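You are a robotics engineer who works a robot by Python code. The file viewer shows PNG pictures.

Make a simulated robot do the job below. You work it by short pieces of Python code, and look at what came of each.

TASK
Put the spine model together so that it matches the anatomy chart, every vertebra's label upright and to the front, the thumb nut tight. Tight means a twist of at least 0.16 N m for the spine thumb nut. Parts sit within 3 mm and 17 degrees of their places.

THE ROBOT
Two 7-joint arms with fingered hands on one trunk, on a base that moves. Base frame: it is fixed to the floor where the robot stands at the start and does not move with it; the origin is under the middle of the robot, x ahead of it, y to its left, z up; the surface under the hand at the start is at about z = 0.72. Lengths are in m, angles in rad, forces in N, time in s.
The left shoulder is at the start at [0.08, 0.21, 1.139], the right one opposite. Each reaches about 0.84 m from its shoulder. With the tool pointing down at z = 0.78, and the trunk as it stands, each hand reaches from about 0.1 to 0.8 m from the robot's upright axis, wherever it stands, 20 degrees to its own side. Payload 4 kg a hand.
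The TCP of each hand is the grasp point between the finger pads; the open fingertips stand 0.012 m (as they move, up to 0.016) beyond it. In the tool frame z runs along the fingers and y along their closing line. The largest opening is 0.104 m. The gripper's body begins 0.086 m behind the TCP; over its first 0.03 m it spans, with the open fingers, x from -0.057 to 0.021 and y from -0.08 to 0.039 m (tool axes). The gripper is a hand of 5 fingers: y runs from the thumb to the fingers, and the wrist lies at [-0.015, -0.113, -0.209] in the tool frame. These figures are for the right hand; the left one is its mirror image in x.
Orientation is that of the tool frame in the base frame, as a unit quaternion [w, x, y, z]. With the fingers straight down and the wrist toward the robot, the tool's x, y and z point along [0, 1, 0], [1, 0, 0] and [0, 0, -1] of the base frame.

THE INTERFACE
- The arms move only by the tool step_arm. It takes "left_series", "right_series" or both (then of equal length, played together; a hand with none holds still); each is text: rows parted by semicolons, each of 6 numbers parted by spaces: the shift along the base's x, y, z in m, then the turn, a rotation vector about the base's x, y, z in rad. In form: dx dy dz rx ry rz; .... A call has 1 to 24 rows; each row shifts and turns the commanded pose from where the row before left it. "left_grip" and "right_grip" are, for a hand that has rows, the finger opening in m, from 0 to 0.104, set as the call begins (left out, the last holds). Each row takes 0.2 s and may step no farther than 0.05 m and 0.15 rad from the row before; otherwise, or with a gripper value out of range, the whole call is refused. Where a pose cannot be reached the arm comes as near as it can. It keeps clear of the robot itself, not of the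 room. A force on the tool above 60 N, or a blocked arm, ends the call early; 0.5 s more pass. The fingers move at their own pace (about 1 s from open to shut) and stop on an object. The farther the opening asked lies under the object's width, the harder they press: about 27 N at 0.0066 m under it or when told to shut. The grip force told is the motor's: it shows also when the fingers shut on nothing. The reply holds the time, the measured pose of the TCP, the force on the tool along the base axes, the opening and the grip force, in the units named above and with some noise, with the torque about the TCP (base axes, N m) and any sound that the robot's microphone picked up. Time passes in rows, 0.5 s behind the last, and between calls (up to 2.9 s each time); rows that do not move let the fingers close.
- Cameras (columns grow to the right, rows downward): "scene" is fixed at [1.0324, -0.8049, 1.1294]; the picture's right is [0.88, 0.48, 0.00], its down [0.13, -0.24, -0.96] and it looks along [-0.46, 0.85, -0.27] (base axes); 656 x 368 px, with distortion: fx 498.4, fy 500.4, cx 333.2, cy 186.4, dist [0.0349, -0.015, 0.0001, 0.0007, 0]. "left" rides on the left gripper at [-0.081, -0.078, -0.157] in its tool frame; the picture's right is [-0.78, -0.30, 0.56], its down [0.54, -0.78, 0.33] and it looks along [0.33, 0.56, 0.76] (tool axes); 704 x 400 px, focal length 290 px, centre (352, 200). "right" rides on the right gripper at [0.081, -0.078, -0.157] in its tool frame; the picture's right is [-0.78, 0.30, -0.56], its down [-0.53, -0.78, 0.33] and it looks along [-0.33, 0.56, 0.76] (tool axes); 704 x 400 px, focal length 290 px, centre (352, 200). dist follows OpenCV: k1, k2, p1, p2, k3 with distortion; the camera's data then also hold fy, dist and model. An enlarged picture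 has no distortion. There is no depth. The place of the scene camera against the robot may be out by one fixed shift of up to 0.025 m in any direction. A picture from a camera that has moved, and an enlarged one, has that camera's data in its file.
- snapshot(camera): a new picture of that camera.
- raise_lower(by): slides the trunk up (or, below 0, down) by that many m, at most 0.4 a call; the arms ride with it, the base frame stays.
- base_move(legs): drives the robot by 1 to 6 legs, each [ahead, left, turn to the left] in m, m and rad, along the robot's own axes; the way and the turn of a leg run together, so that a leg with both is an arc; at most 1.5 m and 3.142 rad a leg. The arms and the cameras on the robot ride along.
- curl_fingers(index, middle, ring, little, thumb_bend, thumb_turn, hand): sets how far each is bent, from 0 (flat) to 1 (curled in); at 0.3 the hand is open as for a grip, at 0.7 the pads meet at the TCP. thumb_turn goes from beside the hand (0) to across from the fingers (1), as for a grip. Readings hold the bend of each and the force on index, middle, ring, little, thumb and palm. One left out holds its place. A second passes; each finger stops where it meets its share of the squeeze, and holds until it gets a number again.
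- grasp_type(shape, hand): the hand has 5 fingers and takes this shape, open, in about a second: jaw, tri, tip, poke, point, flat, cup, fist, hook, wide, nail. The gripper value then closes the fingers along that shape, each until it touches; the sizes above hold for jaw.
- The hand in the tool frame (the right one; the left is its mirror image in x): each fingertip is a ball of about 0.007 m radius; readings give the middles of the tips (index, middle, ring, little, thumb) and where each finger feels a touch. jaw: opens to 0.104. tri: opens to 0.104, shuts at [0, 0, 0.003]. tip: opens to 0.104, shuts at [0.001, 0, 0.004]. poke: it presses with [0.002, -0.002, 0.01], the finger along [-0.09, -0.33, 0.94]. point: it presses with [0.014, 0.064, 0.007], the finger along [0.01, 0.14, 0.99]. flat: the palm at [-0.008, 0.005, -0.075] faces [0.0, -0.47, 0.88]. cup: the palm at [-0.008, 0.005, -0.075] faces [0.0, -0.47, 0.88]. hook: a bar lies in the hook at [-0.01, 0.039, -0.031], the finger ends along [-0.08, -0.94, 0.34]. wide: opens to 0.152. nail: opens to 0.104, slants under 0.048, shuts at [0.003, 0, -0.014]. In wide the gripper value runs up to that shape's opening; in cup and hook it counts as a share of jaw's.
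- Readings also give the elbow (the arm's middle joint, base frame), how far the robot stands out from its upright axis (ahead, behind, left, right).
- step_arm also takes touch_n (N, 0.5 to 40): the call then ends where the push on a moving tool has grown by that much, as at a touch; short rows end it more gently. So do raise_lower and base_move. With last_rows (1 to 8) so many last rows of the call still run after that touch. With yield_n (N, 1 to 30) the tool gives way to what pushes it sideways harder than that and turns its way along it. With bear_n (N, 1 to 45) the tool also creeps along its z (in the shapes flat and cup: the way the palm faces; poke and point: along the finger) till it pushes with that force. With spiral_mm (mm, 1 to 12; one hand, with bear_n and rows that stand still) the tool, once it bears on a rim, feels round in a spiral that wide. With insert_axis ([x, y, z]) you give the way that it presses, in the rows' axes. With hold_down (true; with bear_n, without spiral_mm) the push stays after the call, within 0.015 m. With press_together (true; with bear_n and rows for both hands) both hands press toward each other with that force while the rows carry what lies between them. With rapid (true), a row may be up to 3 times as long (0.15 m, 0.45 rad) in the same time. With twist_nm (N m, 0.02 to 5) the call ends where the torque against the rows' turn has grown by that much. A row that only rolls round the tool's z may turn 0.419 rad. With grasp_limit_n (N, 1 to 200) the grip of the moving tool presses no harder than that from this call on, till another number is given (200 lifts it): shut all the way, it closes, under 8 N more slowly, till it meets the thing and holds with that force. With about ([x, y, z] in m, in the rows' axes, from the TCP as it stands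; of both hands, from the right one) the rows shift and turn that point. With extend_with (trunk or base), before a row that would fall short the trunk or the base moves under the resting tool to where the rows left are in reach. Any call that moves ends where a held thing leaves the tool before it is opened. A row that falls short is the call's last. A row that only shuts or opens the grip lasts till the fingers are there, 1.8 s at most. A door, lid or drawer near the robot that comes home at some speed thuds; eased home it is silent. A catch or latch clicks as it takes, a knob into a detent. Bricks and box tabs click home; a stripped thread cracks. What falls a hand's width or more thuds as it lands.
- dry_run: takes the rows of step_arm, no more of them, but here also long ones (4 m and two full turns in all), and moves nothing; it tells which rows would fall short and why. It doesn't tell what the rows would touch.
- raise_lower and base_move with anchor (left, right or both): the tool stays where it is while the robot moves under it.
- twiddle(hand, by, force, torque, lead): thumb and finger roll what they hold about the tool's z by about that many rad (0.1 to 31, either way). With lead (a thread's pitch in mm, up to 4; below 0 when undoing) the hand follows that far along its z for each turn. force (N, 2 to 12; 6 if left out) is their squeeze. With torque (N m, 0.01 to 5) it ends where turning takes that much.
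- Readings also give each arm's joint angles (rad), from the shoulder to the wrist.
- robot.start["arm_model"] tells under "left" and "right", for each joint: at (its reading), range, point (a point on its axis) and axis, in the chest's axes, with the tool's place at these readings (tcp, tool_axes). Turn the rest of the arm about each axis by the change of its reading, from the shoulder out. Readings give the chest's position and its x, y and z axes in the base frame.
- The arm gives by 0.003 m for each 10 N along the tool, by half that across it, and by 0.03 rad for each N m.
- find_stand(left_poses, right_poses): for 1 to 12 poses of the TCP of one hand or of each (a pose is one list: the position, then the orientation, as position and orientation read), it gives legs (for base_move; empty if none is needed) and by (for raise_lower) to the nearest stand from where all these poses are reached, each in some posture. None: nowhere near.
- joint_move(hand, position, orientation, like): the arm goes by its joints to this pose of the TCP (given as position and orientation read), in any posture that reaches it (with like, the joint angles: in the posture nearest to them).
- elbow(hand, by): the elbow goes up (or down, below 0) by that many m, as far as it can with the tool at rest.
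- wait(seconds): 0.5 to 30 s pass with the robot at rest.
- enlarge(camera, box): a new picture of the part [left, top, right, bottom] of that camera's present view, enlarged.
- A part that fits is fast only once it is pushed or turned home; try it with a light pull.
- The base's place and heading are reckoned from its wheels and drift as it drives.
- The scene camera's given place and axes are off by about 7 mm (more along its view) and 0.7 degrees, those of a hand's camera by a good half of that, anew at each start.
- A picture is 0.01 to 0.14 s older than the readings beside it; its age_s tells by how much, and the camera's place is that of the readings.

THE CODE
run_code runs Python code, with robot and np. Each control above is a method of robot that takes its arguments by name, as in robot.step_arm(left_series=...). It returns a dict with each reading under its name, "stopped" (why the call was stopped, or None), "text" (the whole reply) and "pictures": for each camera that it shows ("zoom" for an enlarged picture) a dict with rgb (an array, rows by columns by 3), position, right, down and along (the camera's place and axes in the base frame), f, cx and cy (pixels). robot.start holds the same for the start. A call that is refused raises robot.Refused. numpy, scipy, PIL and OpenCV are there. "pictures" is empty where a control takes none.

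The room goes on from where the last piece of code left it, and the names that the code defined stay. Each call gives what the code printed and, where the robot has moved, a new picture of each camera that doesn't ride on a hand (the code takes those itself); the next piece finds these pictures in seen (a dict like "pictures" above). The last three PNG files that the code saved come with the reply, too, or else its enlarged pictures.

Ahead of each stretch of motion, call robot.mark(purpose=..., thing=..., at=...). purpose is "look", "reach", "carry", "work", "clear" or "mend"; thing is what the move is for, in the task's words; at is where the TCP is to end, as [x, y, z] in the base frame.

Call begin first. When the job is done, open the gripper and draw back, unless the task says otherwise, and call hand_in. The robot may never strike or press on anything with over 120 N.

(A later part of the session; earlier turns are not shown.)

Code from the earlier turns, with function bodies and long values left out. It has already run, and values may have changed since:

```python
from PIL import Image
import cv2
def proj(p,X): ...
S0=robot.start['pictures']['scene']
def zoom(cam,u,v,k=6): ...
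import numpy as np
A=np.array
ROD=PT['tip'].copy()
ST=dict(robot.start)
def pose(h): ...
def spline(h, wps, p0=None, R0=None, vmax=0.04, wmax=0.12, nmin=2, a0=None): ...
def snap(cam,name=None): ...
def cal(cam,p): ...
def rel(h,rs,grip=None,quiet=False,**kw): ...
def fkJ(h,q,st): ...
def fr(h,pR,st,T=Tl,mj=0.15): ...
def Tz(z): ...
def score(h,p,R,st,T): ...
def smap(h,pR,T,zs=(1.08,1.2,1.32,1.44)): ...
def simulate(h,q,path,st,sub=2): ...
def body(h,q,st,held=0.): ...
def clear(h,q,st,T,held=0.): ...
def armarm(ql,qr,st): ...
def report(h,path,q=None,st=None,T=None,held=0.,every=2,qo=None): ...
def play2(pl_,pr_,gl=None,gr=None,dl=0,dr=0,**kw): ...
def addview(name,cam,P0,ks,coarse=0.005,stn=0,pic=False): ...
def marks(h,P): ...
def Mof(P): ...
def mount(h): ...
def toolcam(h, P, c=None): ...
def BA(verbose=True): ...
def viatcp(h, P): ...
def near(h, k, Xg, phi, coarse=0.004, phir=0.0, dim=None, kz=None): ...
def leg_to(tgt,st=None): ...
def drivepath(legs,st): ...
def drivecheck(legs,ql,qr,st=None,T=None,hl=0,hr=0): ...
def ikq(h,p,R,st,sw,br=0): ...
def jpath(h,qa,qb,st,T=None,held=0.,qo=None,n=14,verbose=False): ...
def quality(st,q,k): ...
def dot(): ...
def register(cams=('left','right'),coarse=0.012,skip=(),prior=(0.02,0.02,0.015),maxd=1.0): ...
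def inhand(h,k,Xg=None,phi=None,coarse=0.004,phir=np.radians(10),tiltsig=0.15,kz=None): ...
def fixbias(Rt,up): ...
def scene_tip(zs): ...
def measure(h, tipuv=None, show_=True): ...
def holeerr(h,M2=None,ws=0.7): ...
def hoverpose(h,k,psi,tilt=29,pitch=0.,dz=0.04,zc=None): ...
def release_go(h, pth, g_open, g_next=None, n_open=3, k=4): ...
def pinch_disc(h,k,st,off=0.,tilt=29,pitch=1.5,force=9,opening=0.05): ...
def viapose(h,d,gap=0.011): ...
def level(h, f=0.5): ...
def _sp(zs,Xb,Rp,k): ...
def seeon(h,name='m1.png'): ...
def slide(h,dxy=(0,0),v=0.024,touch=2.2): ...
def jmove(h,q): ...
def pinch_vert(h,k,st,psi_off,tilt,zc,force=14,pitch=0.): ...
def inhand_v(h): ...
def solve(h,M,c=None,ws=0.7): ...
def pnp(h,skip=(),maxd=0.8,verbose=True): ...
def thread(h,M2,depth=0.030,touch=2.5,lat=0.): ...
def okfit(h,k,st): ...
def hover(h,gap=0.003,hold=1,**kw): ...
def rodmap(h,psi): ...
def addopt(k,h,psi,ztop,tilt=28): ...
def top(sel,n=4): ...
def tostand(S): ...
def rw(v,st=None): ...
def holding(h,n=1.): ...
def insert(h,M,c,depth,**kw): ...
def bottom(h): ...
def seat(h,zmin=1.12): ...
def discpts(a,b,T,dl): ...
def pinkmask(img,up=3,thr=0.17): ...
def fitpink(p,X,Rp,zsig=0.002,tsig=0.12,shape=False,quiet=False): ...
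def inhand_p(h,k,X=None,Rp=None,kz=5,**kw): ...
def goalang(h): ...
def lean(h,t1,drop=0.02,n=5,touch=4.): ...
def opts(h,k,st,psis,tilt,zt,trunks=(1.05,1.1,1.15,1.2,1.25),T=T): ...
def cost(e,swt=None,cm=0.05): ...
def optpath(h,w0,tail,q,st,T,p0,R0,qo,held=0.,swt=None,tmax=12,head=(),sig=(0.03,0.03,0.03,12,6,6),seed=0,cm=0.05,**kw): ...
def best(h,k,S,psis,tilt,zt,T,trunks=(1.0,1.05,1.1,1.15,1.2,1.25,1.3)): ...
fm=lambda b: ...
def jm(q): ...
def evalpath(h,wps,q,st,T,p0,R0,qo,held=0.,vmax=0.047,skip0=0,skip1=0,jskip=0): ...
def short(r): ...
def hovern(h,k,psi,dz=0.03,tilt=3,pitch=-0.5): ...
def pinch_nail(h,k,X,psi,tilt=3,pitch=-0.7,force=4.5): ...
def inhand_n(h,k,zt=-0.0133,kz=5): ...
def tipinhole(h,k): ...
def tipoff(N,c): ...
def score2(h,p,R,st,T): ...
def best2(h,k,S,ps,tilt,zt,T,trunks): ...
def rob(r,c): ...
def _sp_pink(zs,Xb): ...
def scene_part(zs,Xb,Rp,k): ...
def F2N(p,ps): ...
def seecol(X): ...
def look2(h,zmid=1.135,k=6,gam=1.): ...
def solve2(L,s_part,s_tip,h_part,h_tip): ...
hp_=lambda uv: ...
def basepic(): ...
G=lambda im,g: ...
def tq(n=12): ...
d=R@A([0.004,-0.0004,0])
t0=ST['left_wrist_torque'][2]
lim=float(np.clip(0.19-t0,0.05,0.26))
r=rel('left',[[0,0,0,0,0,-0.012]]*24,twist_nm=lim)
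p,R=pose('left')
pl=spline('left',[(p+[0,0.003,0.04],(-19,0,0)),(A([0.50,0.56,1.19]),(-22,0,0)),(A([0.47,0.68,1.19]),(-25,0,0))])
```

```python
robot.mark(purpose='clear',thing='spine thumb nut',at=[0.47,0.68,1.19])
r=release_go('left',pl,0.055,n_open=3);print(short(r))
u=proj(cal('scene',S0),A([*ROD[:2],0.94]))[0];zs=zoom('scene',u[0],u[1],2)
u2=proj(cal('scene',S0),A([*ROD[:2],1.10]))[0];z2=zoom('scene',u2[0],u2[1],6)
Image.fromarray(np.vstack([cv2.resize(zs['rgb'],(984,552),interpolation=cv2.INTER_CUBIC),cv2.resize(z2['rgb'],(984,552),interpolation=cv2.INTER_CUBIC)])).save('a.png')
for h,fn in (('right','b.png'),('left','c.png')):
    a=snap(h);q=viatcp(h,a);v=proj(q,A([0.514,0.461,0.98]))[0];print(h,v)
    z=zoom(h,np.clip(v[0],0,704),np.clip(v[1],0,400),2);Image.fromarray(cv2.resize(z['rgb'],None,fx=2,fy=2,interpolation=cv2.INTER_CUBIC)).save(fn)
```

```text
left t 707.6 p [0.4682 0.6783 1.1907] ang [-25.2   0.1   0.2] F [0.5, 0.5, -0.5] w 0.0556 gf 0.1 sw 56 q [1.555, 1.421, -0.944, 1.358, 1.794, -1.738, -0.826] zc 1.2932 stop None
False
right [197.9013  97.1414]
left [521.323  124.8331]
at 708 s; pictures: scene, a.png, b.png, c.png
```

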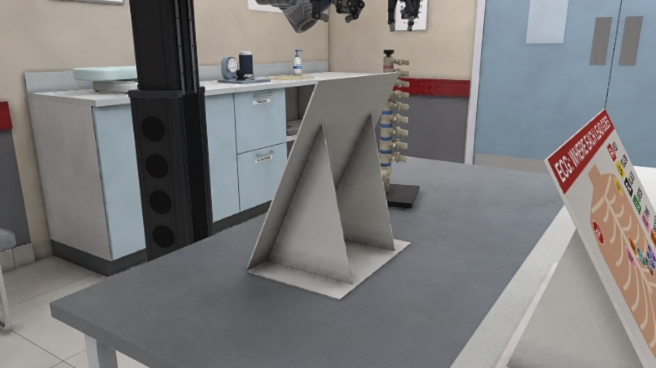

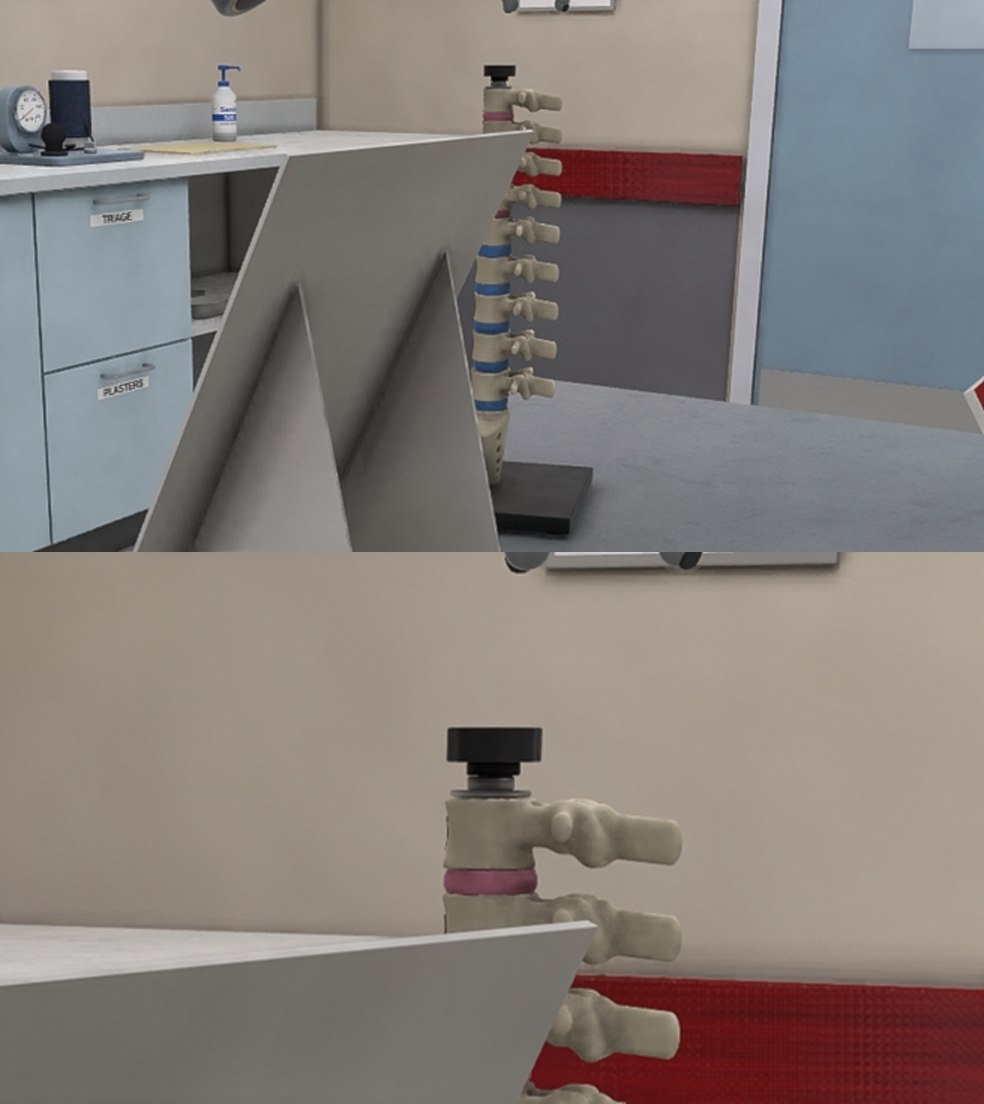

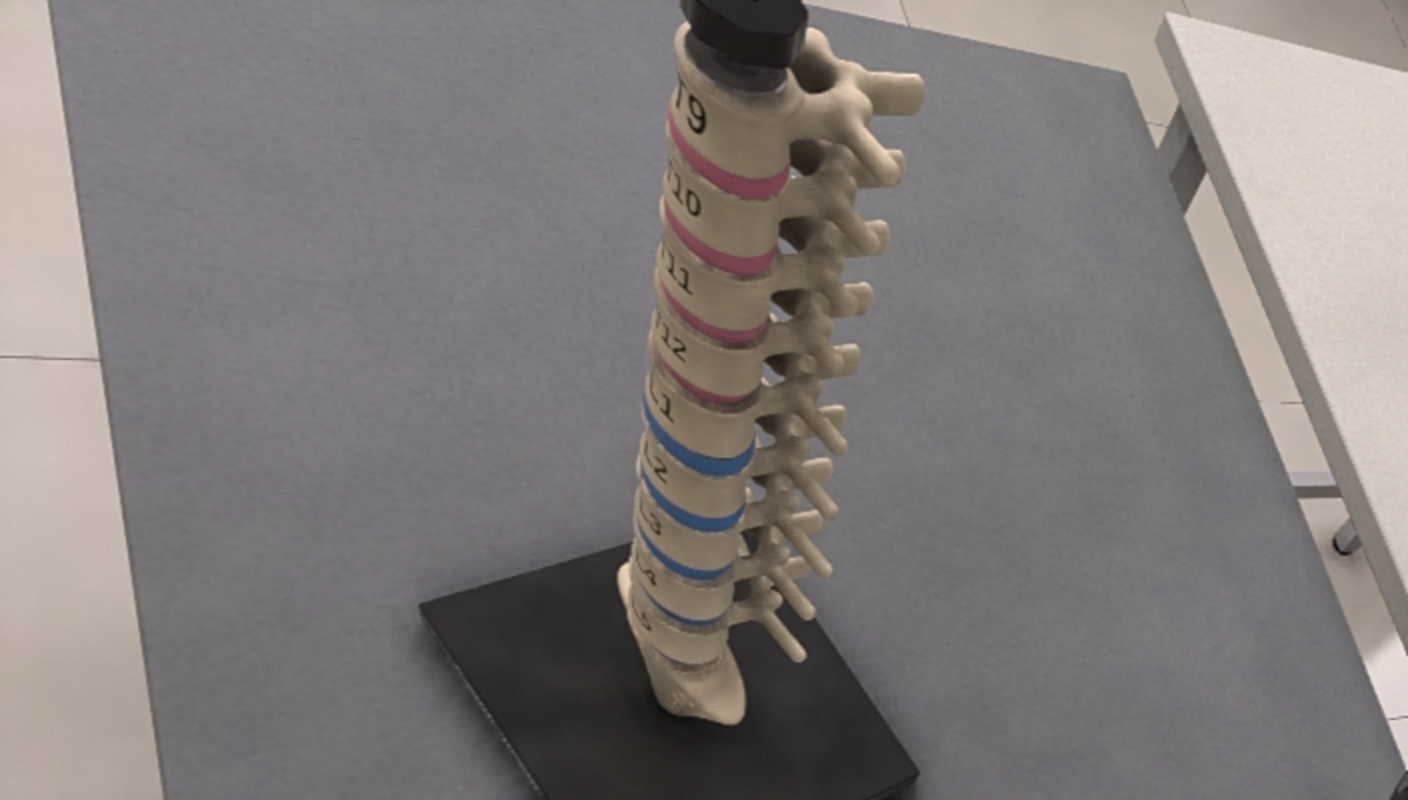

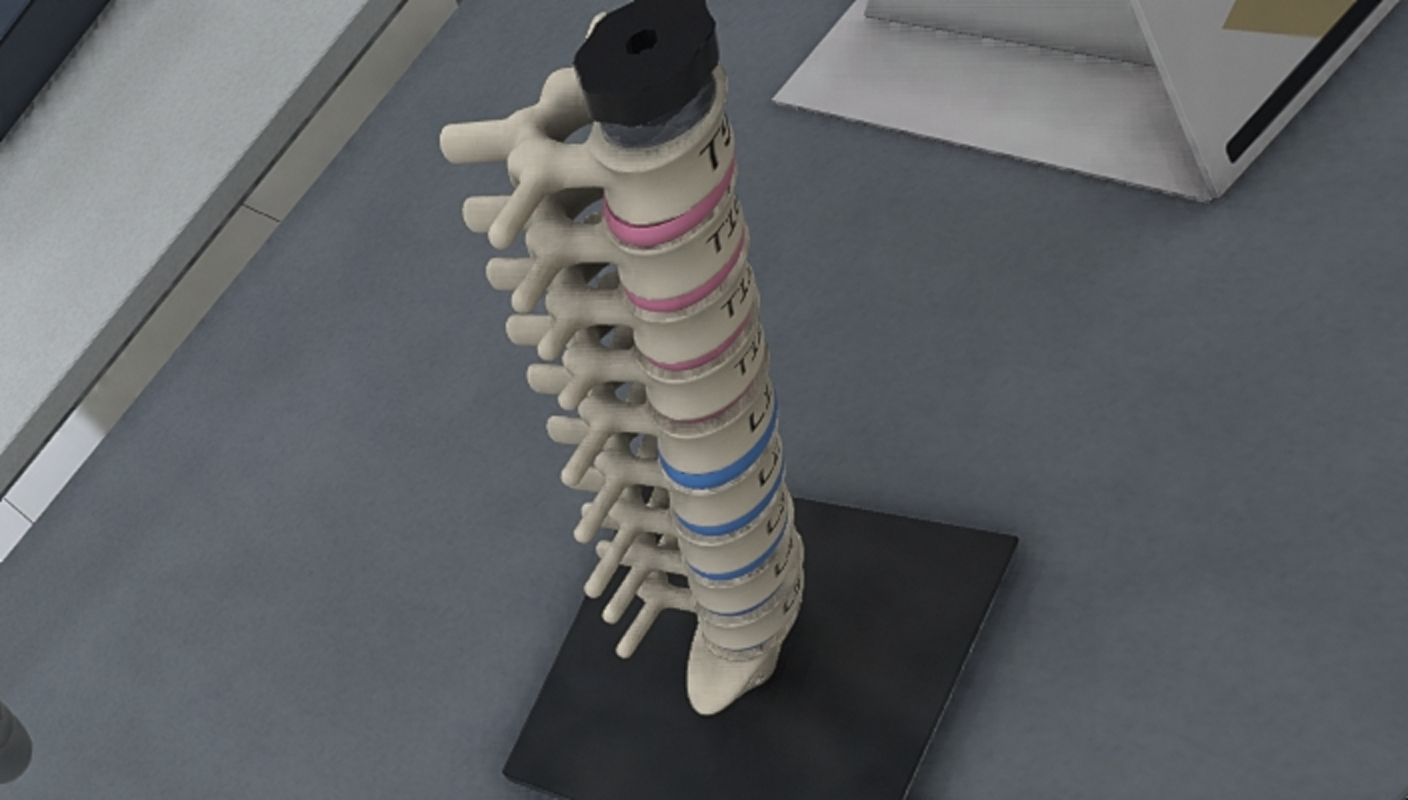

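```python
z=zoom('right',345,335,3);im=np.rot90(z['rgb']);Image.fromarray(cv2.resize(im,None,fx=1.6,fy=1.6,interpolation=cv2.INTER_CUBIC)).save('a.png')
a=snap('left');b=snap('right');Image.fromarray(np.vstack([a['rgb'],b['rgb']])).save('b.png')
z=zoom('left',640,70,4);Image.fromarray(cv2.resize(z['rgb'],None,fx=1.5,fy=1.5,interpolation=cv2.INTER_CUBIC)).save('c.png')
```

```text
at 708 s; pictures: a.png, b.png, c.png
```

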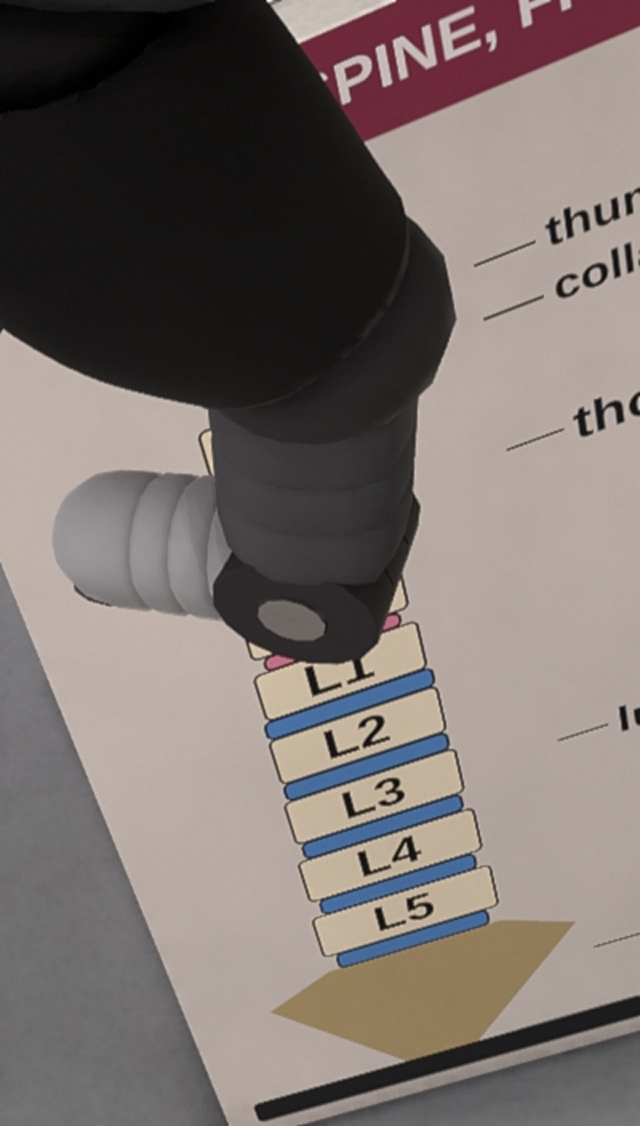

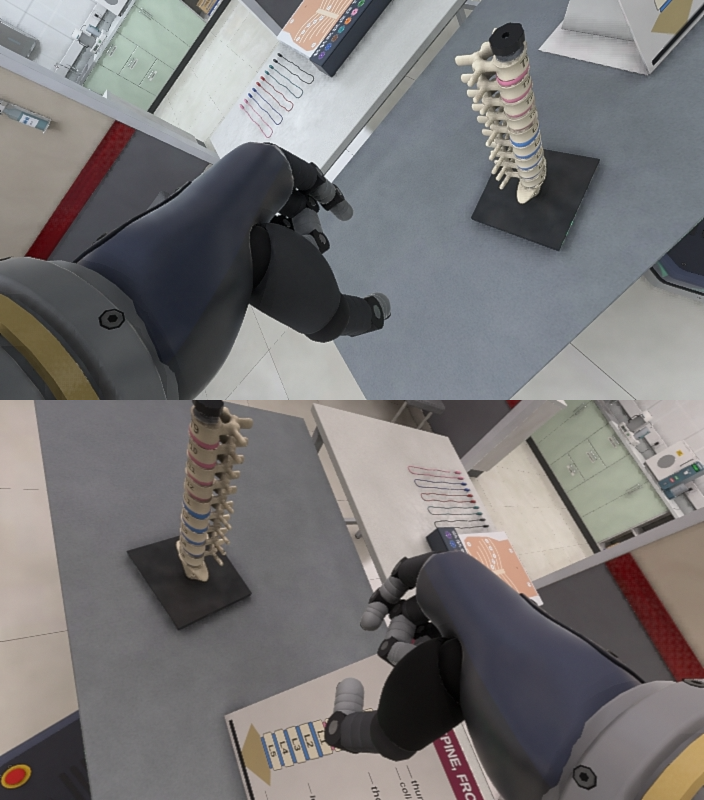

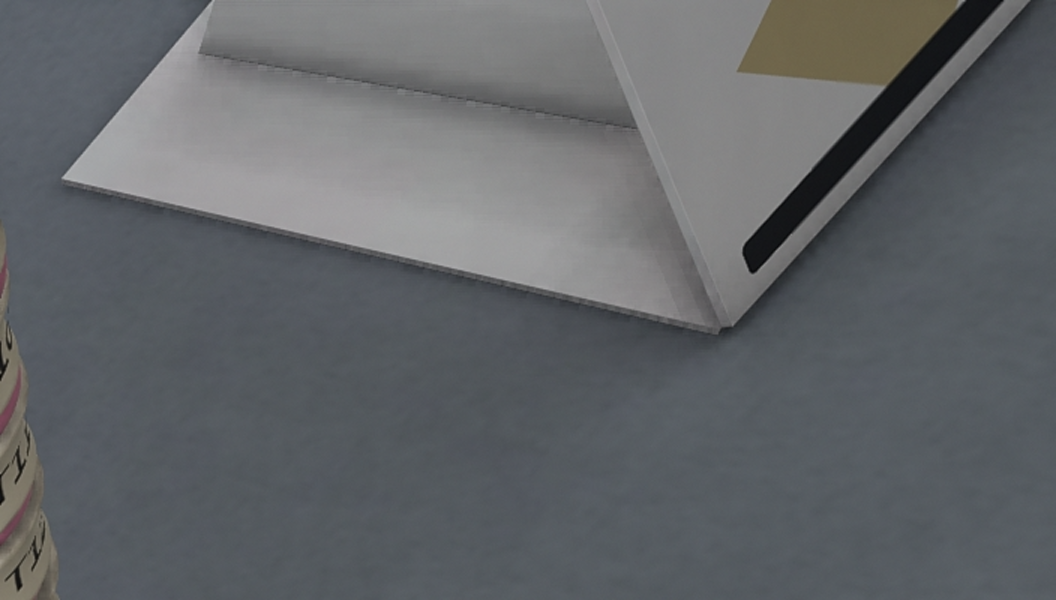

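Request:
hand_in()

```text
Handed in.
```

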